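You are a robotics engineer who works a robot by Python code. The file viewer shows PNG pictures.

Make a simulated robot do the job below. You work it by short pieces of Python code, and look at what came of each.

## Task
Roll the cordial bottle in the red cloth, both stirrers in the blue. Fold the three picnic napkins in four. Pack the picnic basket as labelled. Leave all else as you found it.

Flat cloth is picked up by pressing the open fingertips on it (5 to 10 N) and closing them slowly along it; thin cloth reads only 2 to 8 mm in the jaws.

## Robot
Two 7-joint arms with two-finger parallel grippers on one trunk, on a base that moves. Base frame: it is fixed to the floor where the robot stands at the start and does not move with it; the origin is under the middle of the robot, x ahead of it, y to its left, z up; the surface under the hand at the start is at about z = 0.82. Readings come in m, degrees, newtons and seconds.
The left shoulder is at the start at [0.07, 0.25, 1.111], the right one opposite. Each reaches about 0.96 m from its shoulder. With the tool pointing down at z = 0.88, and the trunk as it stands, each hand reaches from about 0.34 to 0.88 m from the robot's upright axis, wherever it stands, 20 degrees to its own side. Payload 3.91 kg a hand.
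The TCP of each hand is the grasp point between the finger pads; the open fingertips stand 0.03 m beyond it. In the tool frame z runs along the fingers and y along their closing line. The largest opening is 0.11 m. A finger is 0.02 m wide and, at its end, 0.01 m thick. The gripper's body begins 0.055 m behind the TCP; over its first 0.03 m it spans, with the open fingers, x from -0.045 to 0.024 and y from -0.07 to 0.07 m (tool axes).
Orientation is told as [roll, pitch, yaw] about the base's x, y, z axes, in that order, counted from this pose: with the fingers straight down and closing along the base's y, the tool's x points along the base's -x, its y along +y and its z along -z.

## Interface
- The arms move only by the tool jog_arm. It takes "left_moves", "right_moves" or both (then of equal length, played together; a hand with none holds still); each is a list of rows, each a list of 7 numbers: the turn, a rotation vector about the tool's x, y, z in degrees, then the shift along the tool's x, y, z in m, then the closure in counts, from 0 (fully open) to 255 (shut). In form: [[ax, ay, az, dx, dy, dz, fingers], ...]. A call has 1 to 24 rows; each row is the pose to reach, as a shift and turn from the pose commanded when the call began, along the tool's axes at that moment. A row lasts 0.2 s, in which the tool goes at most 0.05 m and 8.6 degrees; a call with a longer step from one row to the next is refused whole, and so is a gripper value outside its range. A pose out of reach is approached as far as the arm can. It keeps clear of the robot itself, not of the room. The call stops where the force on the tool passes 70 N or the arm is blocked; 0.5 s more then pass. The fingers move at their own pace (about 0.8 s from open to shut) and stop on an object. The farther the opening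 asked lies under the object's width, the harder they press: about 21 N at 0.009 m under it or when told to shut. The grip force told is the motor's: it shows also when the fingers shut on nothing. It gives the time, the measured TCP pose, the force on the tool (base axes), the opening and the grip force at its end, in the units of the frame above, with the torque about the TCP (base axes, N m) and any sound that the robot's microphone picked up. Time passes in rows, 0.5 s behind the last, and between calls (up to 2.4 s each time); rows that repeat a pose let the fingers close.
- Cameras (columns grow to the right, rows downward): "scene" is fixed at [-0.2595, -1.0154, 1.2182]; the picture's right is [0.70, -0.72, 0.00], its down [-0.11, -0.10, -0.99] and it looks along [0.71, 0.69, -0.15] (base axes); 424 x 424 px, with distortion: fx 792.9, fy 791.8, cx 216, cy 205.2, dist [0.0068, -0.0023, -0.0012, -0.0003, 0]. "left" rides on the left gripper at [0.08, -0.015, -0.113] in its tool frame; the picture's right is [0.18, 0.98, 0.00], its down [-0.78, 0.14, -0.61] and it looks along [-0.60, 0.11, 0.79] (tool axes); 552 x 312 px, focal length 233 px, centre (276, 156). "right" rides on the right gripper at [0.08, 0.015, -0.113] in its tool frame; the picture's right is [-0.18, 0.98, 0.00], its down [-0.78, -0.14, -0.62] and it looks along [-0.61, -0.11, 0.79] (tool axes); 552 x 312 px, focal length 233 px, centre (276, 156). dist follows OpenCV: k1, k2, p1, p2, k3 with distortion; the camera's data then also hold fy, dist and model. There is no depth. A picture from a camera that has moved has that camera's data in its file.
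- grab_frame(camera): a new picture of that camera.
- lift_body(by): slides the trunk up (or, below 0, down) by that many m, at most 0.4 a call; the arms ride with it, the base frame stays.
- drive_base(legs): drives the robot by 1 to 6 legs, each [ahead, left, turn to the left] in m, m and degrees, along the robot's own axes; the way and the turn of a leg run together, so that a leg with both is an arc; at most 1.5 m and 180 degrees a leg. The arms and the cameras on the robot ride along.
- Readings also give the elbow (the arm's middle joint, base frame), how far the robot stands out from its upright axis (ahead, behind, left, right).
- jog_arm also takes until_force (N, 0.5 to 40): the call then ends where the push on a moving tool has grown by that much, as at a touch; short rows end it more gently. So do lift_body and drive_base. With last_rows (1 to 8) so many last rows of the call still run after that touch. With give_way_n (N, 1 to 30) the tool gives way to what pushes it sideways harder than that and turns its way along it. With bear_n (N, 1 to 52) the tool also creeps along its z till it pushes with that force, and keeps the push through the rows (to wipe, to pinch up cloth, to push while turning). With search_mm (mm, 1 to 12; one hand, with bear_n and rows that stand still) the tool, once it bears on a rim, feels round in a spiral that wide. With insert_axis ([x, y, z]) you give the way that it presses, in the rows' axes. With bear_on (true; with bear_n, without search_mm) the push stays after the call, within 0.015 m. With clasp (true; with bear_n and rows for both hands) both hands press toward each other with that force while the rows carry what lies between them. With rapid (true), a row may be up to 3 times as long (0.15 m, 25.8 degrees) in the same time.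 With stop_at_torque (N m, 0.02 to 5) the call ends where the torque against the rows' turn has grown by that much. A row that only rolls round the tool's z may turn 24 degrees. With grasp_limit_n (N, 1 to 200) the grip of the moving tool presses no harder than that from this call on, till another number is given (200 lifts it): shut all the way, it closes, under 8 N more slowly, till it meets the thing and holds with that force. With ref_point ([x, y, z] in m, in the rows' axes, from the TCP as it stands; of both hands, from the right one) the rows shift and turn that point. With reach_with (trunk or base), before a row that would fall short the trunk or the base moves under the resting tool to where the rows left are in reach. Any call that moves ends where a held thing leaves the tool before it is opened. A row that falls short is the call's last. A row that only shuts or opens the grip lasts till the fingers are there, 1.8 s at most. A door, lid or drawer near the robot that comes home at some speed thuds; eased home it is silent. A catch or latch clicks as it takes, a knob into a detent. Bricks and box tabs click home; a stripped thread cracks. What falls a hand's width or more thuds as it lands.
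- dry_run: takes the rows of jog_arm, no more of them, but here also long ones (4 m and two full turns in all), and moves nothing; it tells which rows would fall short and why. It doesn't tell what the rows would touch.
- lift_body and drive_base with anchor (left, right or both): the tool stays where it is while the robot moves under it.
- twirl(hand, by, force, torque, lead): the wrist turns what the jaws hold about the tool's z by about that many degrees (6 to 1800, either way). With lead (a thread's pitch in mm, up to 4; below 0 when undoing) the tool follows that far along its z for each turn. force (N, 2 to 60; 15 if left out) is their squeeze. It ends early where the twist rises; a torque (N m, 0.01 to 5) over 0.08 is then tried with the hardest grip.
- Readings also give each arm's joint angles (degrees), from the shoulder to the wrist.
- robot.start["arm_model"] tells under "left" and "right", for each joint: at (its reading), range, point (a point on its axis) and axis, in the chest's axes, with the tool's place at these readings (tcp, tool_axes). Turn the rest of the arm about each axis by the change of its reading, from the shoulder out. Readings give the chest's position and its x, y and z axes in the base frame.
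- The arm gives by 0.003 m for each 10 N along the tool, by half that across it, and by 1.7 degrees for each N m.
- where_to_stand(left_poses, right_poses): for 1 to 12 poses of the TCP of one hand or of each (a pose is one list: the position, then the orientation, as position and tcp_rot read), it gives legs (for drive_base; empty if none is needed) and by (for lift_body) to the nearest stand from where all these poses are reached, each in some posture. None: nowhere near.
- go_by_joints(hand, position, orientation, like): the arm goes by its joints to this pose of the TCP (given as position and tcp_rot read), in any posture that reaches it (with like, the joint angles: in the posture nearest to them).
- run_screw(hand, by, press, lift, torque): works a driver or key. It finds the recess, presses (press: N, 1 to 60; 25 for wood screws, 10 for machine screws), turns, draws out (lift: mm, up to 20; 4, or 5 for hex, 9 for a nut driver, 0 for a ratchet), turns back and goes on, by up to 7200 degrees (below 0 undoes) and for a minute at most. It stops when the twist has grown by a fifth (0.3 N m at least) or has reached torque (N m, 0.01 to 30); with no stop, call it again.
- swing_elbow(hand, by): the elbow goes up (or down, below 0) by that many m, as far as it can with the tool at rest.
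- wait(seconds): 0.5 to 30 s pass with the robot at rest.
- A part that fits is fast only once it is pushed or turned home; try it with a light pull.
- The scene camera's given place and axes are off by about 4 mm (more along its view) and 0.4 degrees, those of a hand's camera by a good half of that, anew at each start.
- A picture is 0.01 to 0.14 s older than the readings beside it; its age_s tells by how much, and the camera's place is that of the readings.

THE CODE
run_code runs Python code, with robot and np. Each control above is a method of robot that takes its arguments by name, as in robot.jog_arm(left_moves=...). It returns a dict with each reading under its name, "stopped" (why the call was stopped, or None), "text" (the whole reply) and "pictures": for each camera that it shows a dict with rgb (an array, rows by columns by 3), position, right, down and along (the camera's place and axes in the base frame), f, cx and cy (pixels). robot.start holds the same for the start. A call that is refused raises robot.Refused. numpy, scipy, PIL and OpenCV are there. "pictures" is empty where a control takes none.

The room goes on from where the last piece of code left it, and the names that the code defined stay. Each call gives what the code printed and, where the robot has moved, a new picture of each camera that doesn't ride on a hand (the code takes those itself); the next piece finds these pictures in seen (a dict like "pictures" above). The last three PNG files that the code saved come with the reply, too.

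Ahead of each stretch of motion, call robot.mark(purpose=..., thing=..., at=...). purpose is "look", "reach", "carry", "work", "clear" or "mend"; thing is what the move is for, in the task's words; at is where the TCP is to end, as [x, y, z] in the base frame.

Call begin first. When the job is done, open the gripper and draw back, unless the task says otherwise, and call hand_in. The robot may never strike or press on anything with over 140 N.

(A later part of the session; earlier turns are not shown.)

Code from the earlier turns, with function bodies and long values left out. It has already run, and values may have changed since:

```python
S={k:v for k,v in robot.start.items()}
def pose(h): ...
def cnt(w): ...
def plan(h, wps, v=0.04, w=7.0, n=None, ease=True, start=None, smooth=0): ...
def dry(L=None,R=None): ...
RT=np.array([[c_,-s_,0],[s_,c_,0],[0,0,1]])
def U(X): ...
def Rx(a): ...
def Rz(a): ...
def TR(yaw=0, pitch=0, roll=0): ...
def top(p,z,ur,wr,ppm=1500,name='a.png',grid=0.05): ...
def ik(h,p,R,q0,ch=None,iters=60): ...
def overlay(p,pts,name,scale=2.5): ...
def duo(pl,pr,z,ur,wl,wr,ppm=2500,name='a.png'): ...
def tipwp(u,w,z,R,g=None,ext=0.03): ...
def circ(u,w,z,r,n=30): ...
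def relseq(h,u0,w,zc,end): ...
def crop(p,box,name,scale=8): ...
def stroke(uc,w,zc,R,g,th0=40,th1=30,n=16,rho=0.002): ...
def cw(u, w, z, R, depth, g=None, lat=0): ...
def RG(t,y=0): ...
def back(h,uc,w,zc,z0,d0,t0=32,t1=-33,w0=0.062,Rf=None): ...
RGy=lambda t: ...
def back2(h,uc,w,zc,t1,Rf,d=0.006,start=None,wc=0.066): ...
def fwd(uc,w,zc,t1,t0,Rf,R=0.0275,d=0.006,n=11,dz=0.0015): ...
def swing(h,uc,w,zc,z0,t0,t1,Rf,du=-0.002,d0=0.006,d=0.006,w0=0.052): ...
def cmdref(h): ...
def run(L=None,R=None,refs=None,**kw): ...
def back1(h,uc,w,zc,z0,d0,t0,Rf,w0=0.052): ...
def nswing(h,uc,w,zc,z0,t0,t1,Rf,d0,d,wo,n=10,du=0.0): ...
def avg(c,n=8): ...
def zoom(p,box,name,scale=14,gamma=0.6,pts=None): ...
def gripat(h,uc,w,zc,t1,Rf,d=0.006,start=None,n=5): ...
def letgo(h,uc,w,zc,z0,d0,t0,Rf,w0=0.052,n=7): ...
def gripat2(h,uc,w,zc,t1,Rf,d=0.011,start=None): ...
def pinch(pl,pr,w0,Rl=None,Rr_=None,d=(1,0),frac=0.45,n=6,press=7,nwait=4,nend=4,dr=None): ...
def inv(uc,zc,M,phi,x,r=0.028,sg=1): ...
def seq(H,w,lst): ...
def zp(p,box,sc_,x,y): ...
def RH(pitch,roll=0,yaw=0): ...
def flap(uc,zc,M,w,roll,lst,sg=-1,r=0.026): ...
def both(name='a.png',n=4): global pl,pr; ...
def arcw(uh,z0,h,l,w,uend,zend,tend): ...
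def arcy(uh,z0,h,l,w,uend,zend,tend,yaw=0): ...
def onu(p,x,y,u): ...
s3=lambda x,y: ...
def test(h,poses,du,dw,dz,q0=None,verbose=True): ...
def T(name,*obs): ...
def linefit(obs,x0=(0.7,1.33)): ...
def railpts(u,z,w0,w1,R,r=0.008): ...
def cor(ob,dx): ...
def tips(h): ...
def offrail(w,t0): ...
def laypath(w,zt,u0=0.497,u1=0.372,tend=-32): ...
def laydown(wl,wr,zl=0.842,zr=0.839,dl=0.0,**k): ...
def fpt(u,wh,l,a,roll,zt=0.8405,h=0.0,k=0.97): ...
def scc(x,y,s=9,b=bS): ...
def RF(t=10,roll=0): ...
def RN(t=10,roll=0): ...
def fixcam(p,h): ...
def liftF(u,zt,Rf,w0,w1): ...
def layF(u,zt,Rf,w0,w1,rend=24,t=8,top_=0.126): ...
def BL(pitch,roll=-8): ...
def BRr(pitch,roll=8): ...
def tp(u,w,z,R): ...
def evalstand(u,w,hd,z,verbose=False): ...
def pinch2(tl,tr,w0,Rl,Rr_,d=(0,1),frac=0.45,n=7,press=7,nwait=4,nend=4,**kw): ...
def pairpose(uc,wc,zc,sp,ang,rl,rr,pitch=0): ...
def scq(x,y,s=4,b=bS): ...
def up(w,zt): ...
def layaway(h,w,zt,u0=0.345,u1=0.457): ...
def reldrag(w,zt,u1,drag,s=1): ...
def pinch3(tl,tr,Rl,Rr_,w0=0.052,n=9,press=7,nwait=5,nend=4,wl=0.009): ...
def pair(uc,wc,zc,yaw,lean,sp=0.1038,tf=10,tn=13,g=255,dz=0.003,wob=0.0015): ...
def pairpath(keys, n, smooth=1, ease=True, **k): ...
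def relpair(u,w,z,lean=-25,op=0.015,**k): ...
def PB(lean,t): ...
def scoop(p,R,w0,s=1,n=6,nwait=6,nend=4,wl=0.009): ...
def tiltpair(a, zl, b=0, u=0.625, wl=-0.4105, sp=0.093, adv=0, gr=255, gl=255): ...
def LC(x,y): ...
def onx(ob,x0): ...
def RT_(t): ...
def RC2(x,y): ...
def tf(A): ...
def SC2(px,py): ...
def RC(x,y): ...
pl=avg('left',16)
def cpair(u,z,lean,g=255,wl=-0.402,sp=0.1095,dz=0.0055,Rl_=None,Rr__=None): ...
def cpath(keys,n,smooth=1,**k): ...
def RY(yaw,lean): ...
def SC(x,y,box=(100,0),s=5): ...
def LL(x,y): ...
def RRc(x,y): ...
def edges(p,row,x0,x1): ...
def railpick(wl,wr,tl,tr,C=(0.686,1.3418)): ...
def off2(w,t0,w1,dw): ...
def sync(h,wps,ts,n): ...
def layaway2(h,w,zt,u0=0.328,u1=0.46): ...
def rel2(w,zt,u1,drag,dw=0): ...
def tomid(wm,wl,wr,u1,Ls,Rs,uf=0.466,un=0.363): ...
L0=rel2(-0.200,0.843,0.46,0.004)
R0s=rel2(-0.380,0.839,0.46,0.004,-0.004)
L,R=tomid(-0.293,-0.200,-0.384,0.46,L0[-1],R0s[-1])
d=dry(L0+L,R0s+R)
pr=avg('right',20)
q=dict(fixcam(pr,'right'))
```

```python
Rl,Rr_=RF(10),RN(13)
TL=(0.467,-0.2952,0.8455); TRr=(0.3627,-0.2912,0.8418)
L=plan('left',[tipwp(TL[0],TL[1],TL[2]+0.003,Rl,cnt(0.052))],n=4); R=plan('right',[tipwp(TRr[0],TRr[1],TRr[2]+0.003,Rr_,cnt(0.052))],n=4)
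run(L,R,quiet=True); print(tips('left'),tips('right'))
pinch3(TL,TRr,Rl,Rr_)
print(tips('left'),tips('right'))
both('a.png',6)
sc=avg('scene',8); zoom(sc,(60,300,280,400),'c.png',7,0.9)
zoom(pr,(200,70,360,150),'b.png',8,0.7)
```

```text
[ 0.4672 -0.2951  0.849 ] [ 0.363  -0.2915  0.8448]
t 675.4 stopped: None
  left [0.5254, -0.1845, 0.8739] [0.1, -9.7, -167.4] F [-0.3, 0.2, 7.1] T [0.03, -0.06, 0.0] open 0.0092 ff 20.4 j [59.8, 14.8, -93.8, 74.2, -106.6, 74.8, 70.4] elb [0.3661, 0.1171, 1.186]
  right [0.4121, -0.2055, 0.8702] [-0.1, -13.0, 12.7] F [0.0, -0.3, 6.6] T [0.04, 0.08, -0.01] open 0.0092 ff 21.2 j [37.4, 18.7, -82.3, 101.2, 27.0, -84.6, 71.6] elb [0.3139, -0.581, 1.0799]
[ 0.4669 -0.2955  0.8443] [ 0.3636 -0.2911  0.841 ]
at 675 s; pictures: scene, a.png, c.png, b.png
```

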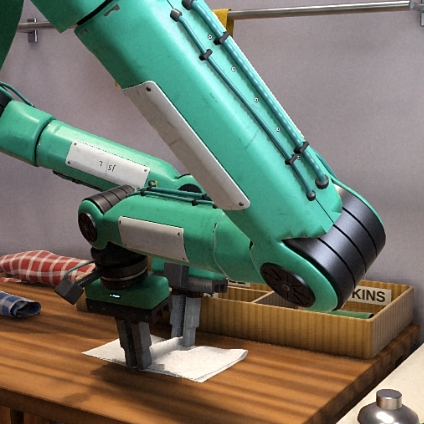

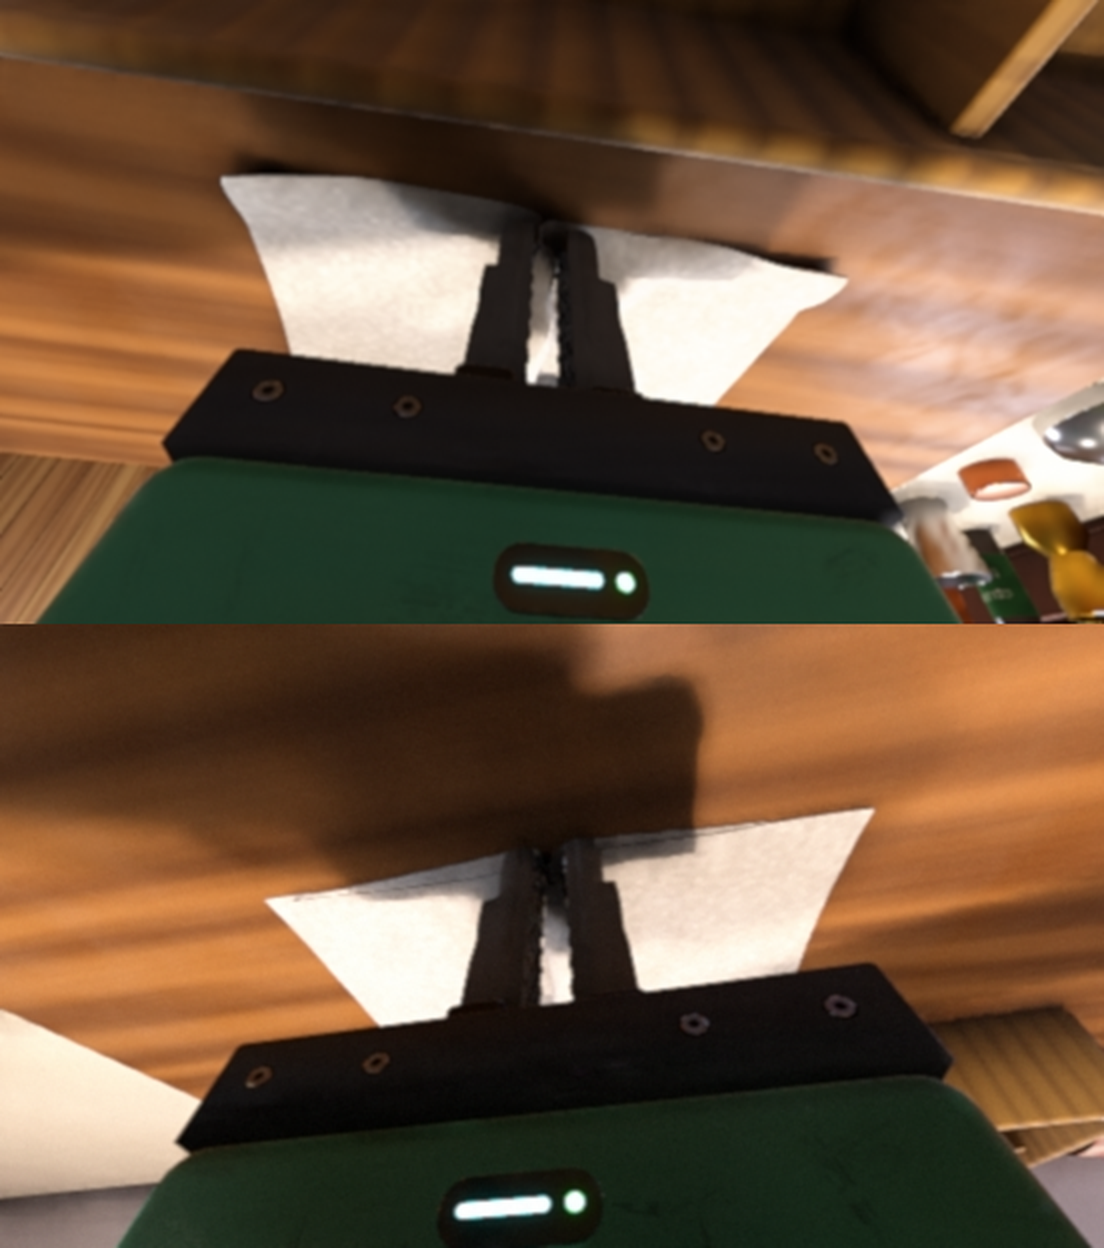

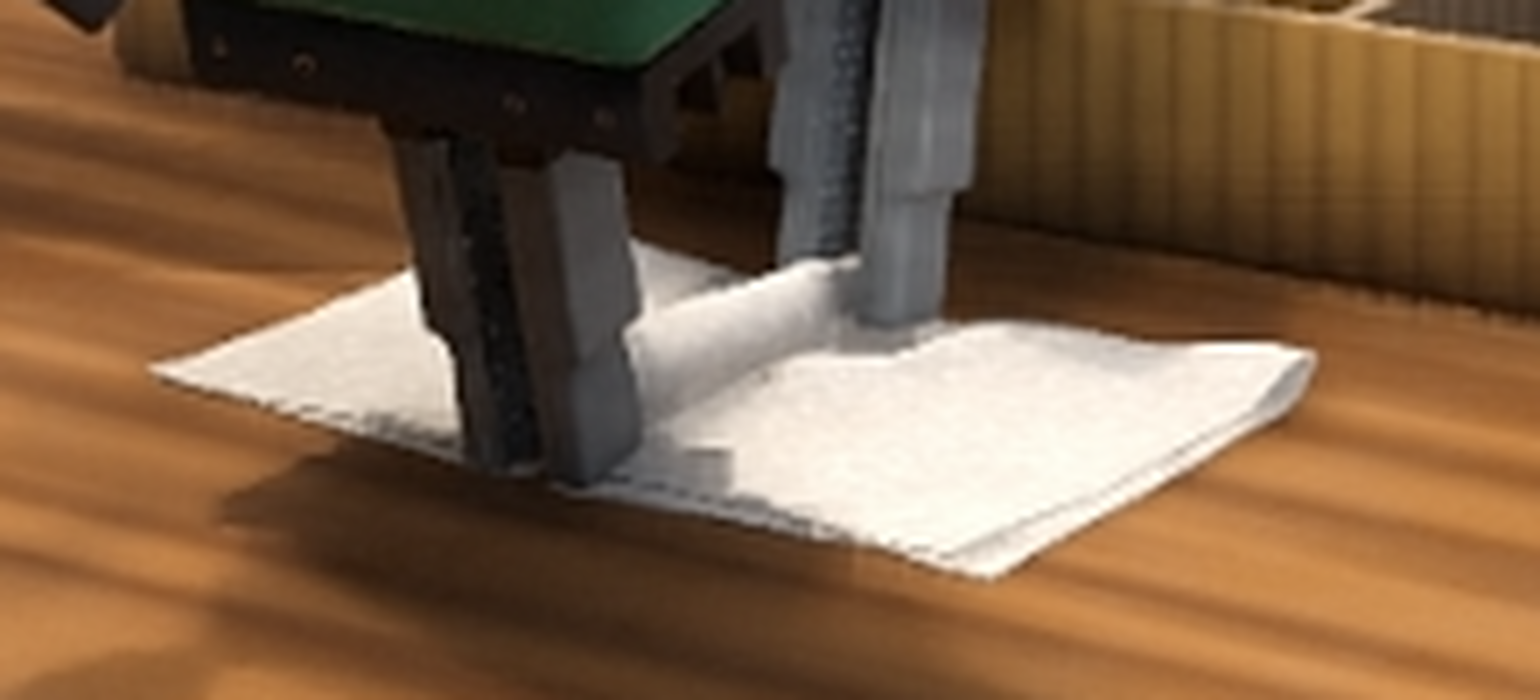

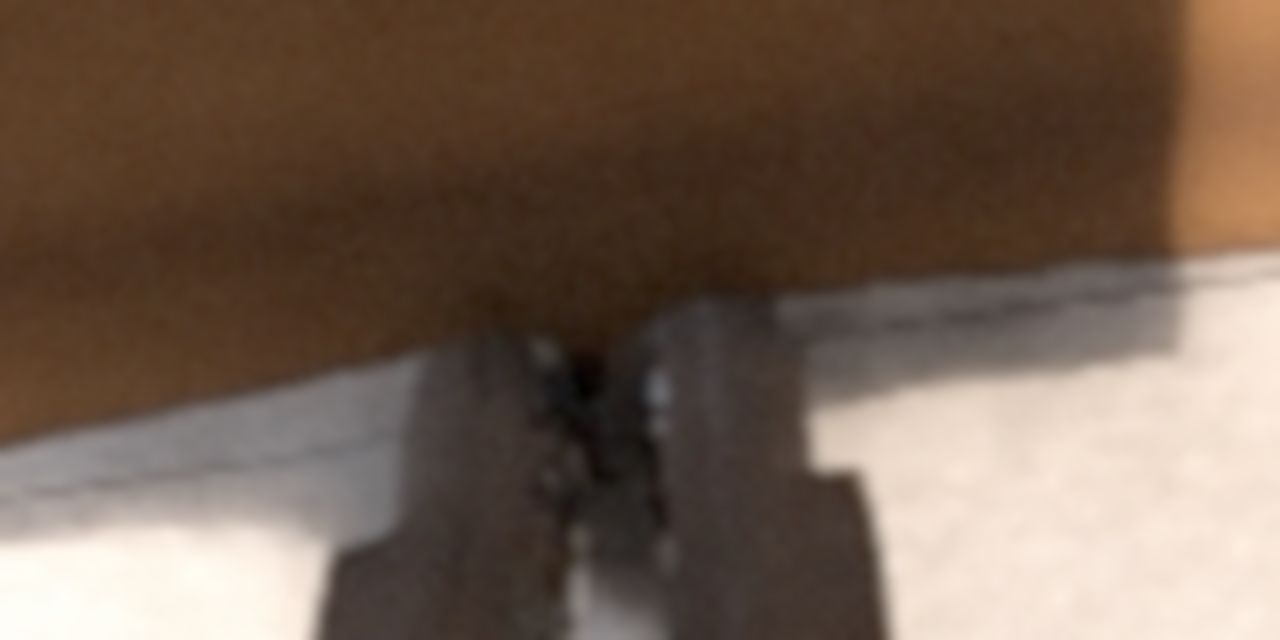

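```python
L=plan('left',[tipwp(0.467,-0.2955,0.865,Rl,255),tipwp(0.467,-0.2955,0.985,Rl,255)],n=12)
R=plan('right',[tipwp(0.3636,-0.2912,0.862,Rr_,255),tipwp(0.3636,-0.2912,0.982,Rr_,255)],n=12)
robot.mark(purpose='work',thing='white napkin',at=list(map(float,R[-1][0])))
run(L,R); print(tips('left'),tips('right'))
both('a.png',4)
sc=avg('scene',8); zoom(sc,(90,225,250,390),'c.png',7,0.9)
```

```text
t 678.2 stopped: None
  left [0.5264, -0.1841, 1.0137] [-0.1, -10.4, -167.3] F [-0.2, 0.2, 0.0] T [-0.02, -0.02, 0.0] open 0.0089 ff 20.0 j [69.2, 19.3, -88.5, 87.9, -99.5, 86.2, 77.2] elb [0.3851, 0.149, 1.2489]
  right [0.4125, -0.2059, 1.0097] [0.0, -12.8, 12.5] F [0.5, -0.3, -0.1] T [0.06, 0.07, 0.0] open 0.0092 ff 20.8 j [44.3, 18.3, -74.9, 115.7, 36.4, -102.1, 74.3] elb [0.3511, -0.5759, 1.1118]
[ 0.4676 -0.2953  0.9842] [ 0.3638 -0.2916  0.9804]
at 679 s; pictures: scene, a.png, c.png
```

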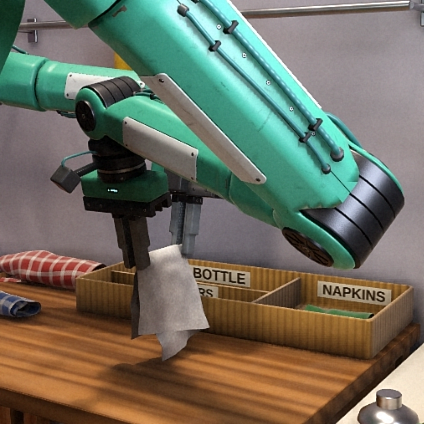

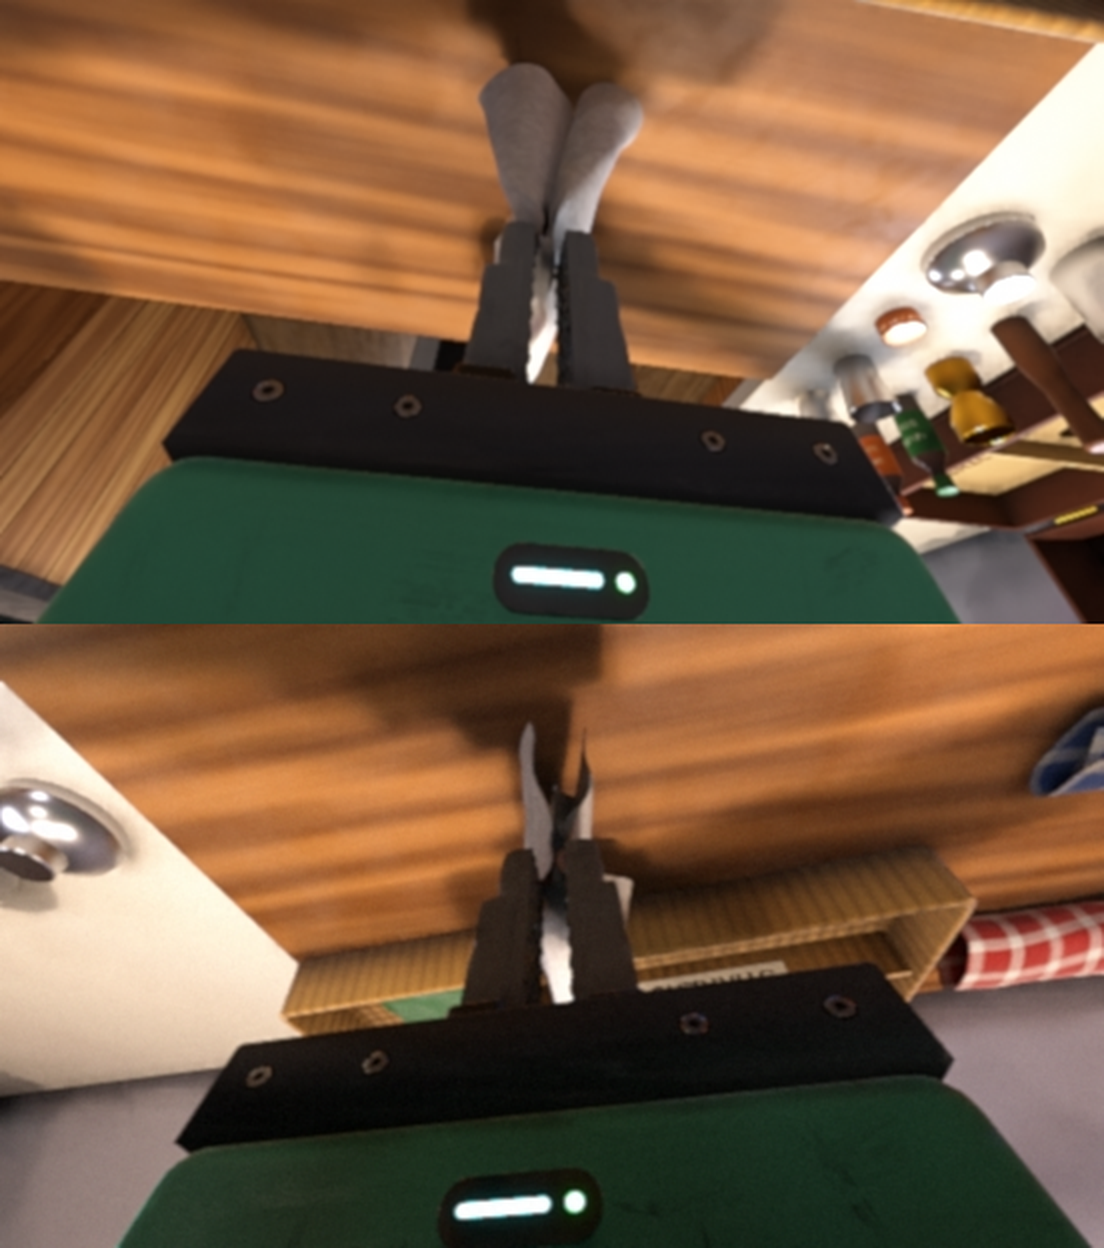

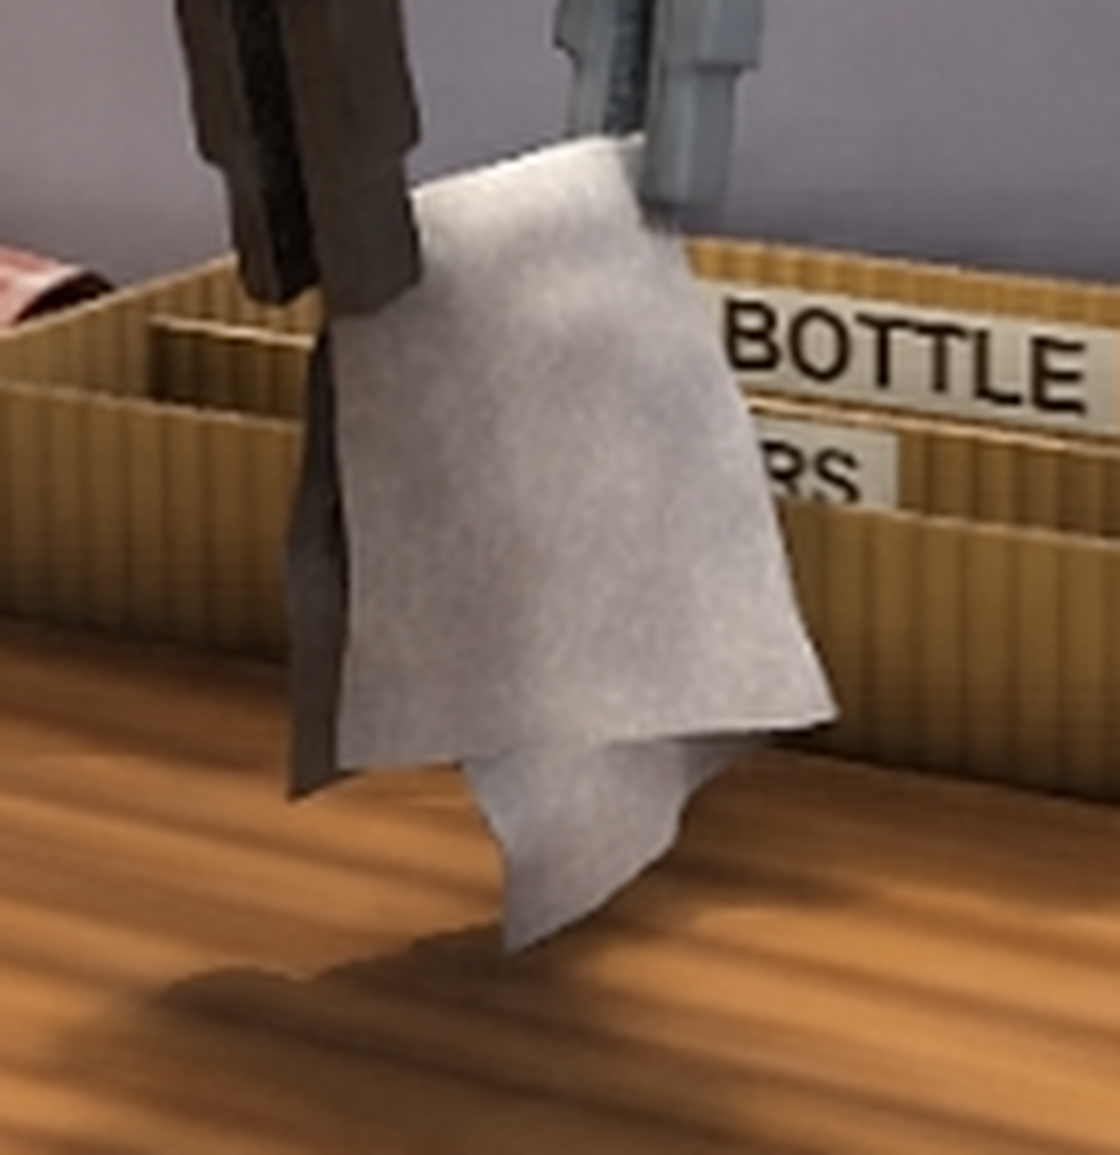

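```python
kw=dict(sp=0.1038,dz=0.0038,wob=0.0037)
def pair3(uc,wc,zc,yaw,a=0,b=0,g=255,adv=0):
    l,r=pair(uc,wc,zc,yaw,0,**kw)
    tl=U(l[0]+0.03*l[1][:,2]); tr=U(r[0]+0.03*r[1][:,2]); ax=Rz(yaw-90)
    A=ax@Rx(a)@ax.T; B=ax@Rx(b)@ax.T
    off=ax@np.array([0,-0.006,0.008]); ap=tl+B@off
    Rr2=RT@A@RT.T@r[1]
    return tipwp(*tl,RT@B@RT.T@l[1],255),tipwp(*(ap+A@(tr-tl-off)+adv*(RT.T@Rr2[:,2])),Rr2,g)
K=np.array([(0.4157,-0.2935,0.9805,0,0,0),(0.44,-0.33,1.035,25,0,0),(0.50,-0.42,1.07,70,14,10),(0.52,-0.452,1.085,90,34,24)],float)
ts=np.cumsum([0,4,7.5,5]); n=19; wt=np.ones(n); wt[0]=0.55;wt[-1]=0.3;wt[-2]=0.7; s=np.cumsum(wt)/wt.sum()*ts[-1]
X=np.array([[np.interp(t,ts,K[:,j]) for j in range(6)] for t in s]); Y=np.vstack([K[0],X]); X[:-1]=0.25*Y[:-2]+0.5*Y[1:-1]+0.25*Y[2:]
P_=[pair3(*x) for x in X]; L=[p[0] for p in P_]; R=[p[1] for p in P_]
d=dry(L,R)
if 'every row' in d['text']:
    robot.mark(purpose='mend',thing='white napkin',at=list(map(float,R[-1][0])))
    run(L,R); print(tips('left'),tips('right'))
    both('a.png',4)
    sc=avg('scene',8); zoom(sc,(200,160,370,330),'c.png',7,0.9)
```

```text
every row is in reach
t 683.7 stopped: None
  left [0.5979, -0.2822, 1.1181] [0.2, 13.8, -77.1] F [-0.2, -0.2, -0.2] T [-0.03, -0.04, 0.02] open 0.0086 ff 20.1 j [79.0, -2.3, -85.8, 67.3, -105.3, 103.3, 167.6] elb [0.4281, 0.003, 1.3101]
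  right [0.617, -0.3779, 1.0493] [-0.2, -47.2, 103.0] F [0.5, 0.3, 0.2] T [0.05, 0.06, 0.07] open 0.0086 ff 20.5 j [50.4, 41.0, -57.5, 82.1, 105.5, -72.2, -73.6] elb [0.3351, -0.72, 1.1941]
[ 0.5213 -0.3996  1.089 ] [ 0.5188 -0.4823  1.0289]
at 684 s; pictures: scene, a.png, c.png
```

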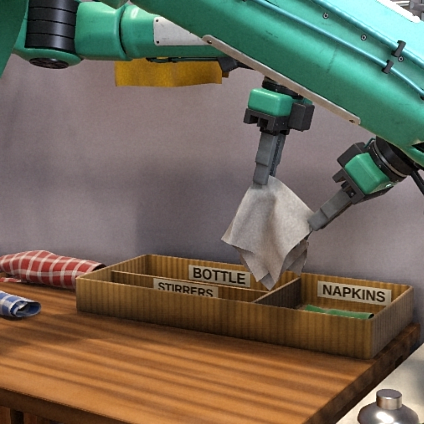

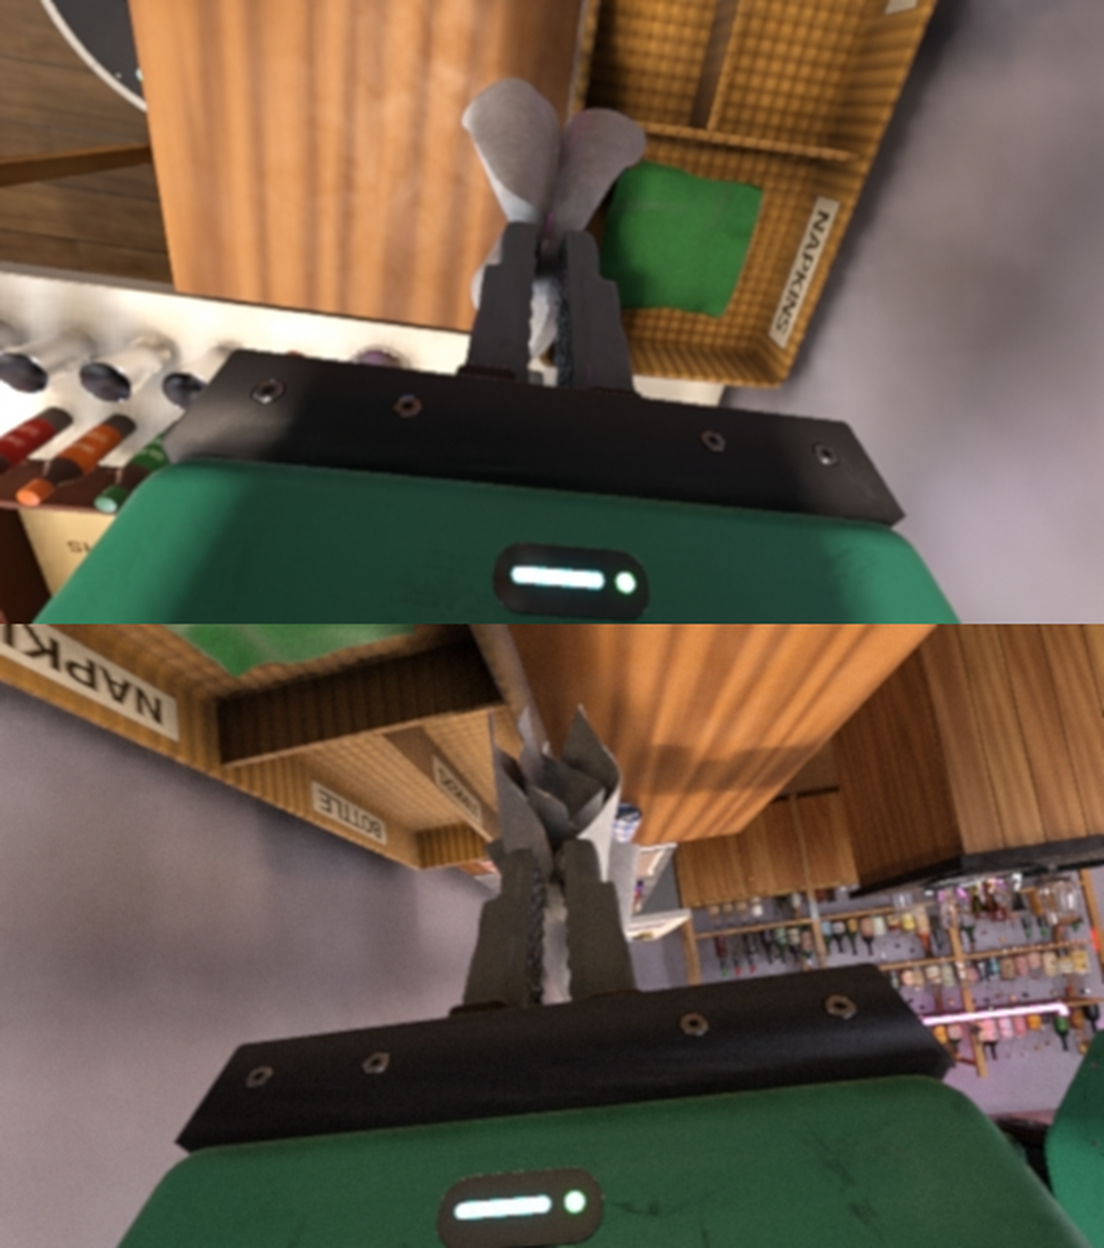

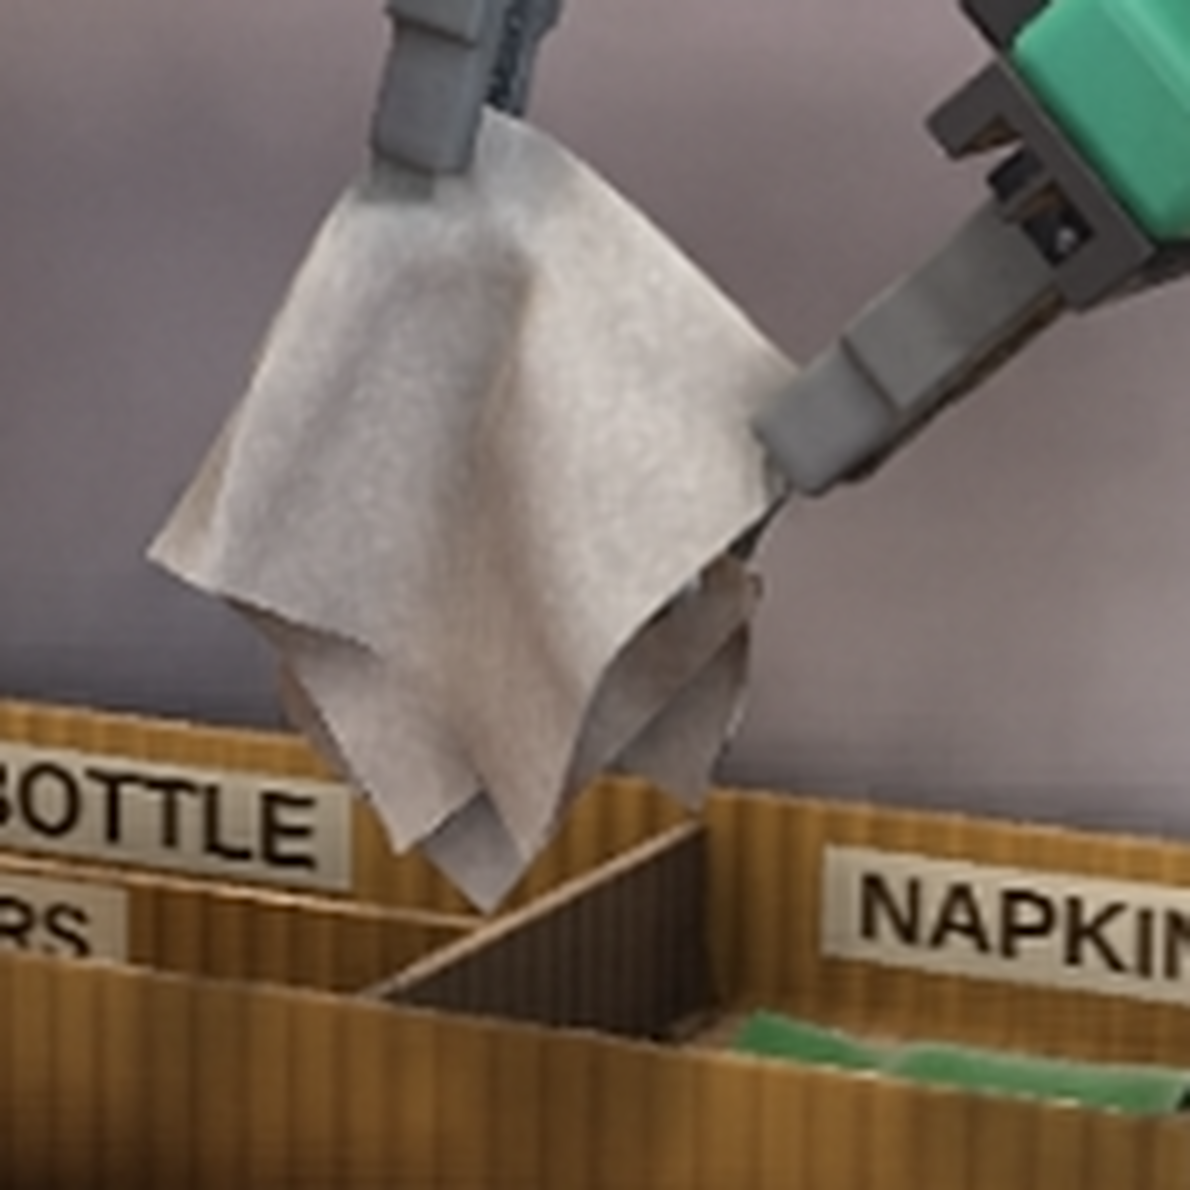

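```python
P,Rm=pose('right'); Rt0=Rm.copy()
Rt=RT@Rx(-10)@RT.T@Rt0
tp=P+0.03*Rm[:,2]
R=[(P,Rm,cnt(0.03)),(P,Rm,cnt(0.055))]
R+=plan('right',[(tp+Rm@np.array([0.022,0,0.002])-0.03*Rt[:,2],Rt,cnt(0.06))],n=4,start=R[-1])
run(None,R); print(tips('right'))
pl=avg('left',6); zoom(pl,(200,20,345,195),'a.png',6,0.8)
sc=avg('scene',12); zoom(sc,(200,160,370,330),'c.png',7,0.9)
pr=avg('right',12); zoom(pr,(190,10,360,195),'b.png',6,0.6)
```

```text
t 685.7 stopped: None
  left [0.5979, -0.2823, 1.1181] [0.2, 13.8, -77.1] F [-0.2, 0.1, 0.0] T [-0.03, -0.04, 0.02] open 0.0086 ff 20.2 j [79.0, -2.3, -85.8, 67.3, -105.3, 103.3, 167.6] elb [0.4279, 0.0022, 1.31]
  right [0.6187, -0.3873, 1.0358] [-0.4, -37.1, 103.2] F [0.4, -0.1, 0.0] T [0.04, 0.05, 0.03] open 0.0594 ff 0.0 j [54.0, 41.7, -62.8, 83.8, 97.8, -72.4, -68.8] elb [0.3439, -0.722, 1.2101]
[ 0.5185 -0.4957  1.0119]
at 686 s; pictures: scene, a.png, c.png, b.png
```

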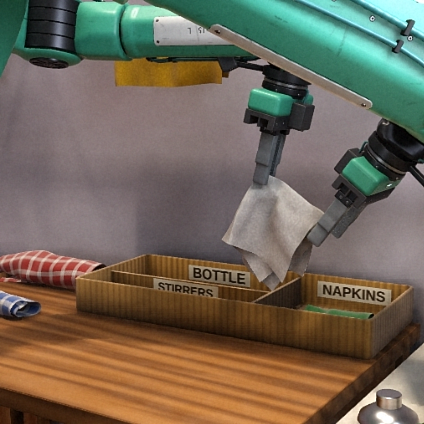

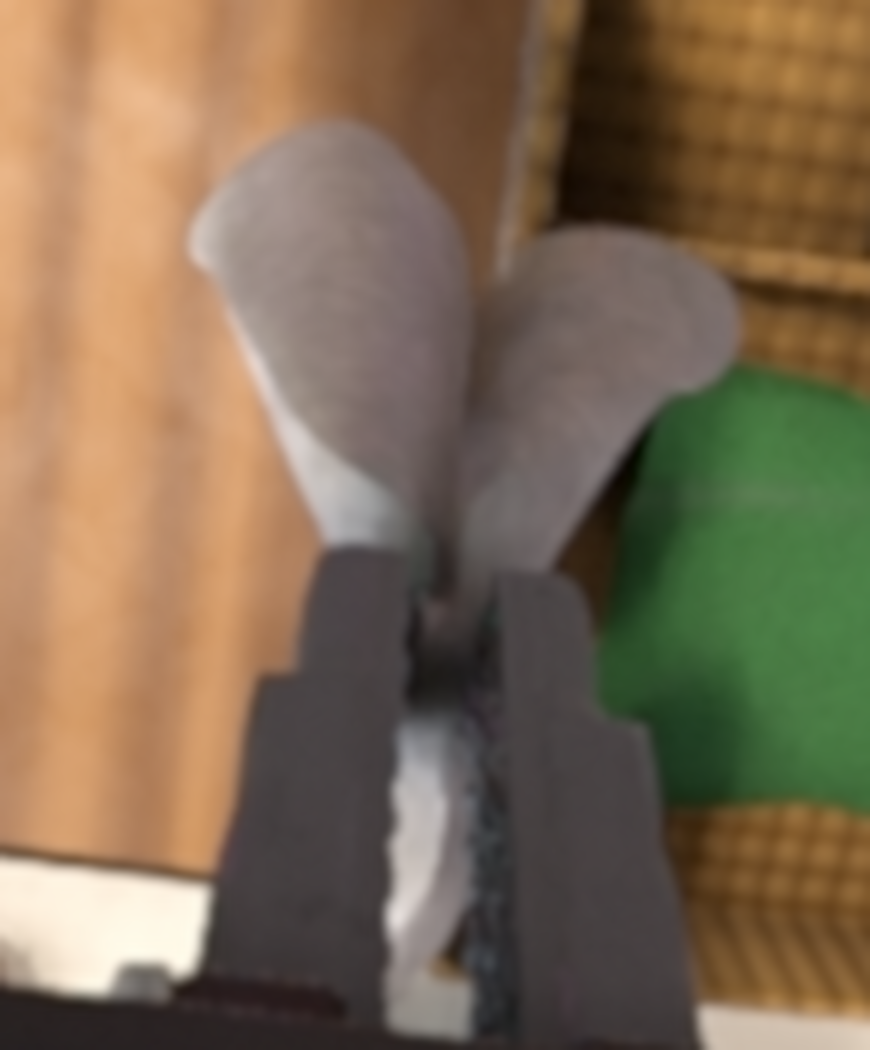

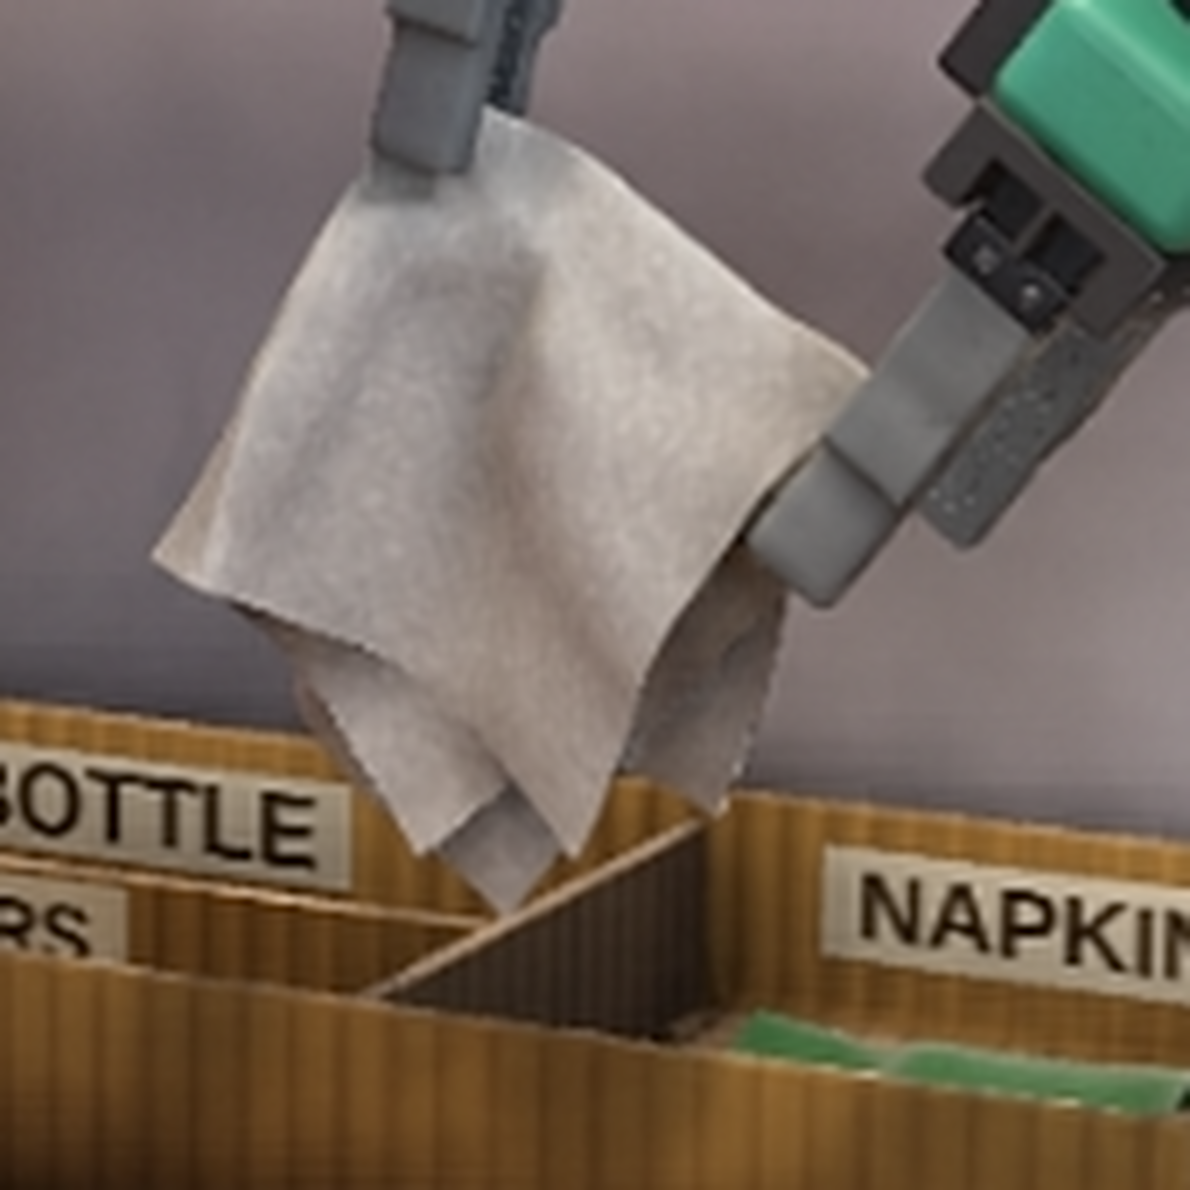

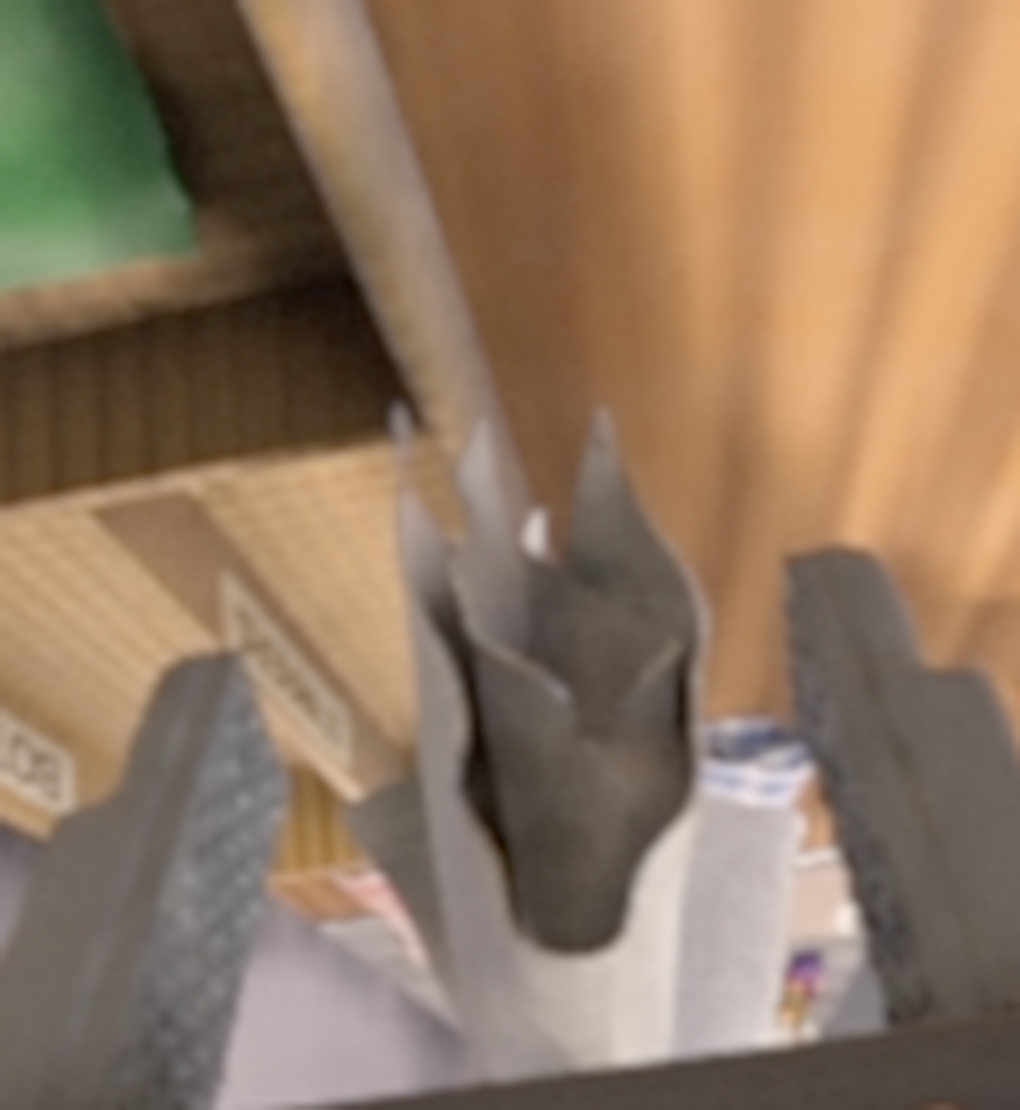

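```python
tl=tips('left'); Pl,Rl0=pose('left')
for du,dz,db in[(0,0,10),(0,0,20),(0.03,0,20),(0.05,-0.01,24),(0.08,0,24)]:
    Lq=plan('left',[tipwp(tl[0]+du,tl[1],tl[2]+dz,RT@Rx(db)@RT.T@Rl0,255)],n=6)
    print(du,dz,db); d=dry(Lq,None)
    q,e,a,el=ik('left',Lq[-1][0],Lq[-1][1],S['left_joint angles']); print(q.round(0),e,a,el.round(2))
```

```text
0 0 10
every row is in reach
[  92.  -11. -111.   58.  -83.   96.  166.] 4.163336342344337e-17 2.3680457397719822e-14 [ 0.41 -0.15  1.39]
0 0 20
every row is in reach
[  90.  -18. -114.   48.  -84.  105.  162.] 2.3714374201337736e-16 1.4177935929049713e-14 [ 0.39 -0.19  1.38]
0.03 0 20
every row is in reach
[  87.  -20. -111.   38.  -90.  106.  155.] 2.6945789820192466e-16 3.688774389282983e-14 [ 0.38 -0.2   1.36]
0.05 -0.01 24
left hand would fall short: row 6 (row 6: joint 2, 6 at its end (1 is at the shoulder); short by 0.004 m and 2.0 degrees; the last pose is in reach with the trunk moved by -0.1 m; with reach_with the robot looks for a place from which the rows are in reach)
[  81.  -23. -105.   20. -105.  110.  144.] 0.047306236883530806 3.8124609667733838 [ 0.36 -0.22  1.32]
0.08 0 24
left hand would fall short: row 5, 6 (row 5: joint 2 at its end (1 is at the shoulder); short by 0.012 m and 3.0 degrees; no clear posture reaches the last pose from here; it does with the base 0.1 m ahead and 0.0 to the left; it does with the tool turned by [5.0, -23.0, -18.0] degrees about the base axes; with reach_with the robot looks for a place from which the rows are in reach)
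[  79.  -23. -103.    2. -111.  106.  130.] 0.14085373051668323 7.199237867781267 [ 0.36 -0.22  1.31]
at 686 s; pictures: scene
```

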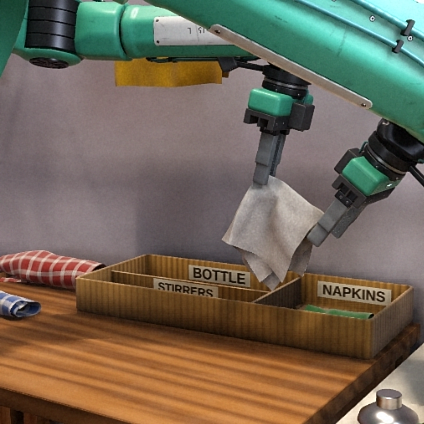

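```python
Rt=RT@Rx(4)@RT.T@Rt0
L=plan('left',[tipwp(tl[0],tl[1],tl[2],RT@Rx(20)@RT.T@Rl0,255)],n=6)
R=plan('right',[tipwp(0.519,-0.486,0.998,Rt,cnt(0.066))],n=6)
d=dry(L,R)
if 'every row' in d['text']:
    run(L,R); print(tips('left'),tips('right'))
    pl=avg('left',6); zoom(pl,(200,20,345,195),'a.png',6,0.8)
    sc=avg('scene',12); zoom(sc,(200,160,370,330),'c.png',7,0.9)
    pr=avg('right',12); zoom(pr,(190,10,360,195),'b.png',6,0.6)
```

```text
every row is in reach
t 687.4 stopped: None
  left [0.6008, -0.2912, 1.114] [0.3, 33.8, -76.9] F [-0.4, -0.3, 0.4] T [-0.05, -0.05, -0.01] open 0.0086 ff 19.4 j [84.2, -15.1, -100.4, 49.1, -98.7, 111.7, 162.5] elb [0.421, -0.086, 1.342]
  right [0.6183, -0.3827, 1.0162] [0.0, -50.9, 102.9] F [0.2, 0.0, 0.0] T [0.05, 0.03, 0.02] open 0.0653 ff 0.1 j [47.7, 39.8, -57.2, 77.4, 108.9, -71.2, -80.2] elb [0.3299, -0.7142, 1.1781]
[ 0.5221 -0.3995  1.0891] [ 0.519  -0.486   0.9973]
at 688 s; pictures: scene, a.png, c.png, b.png
```

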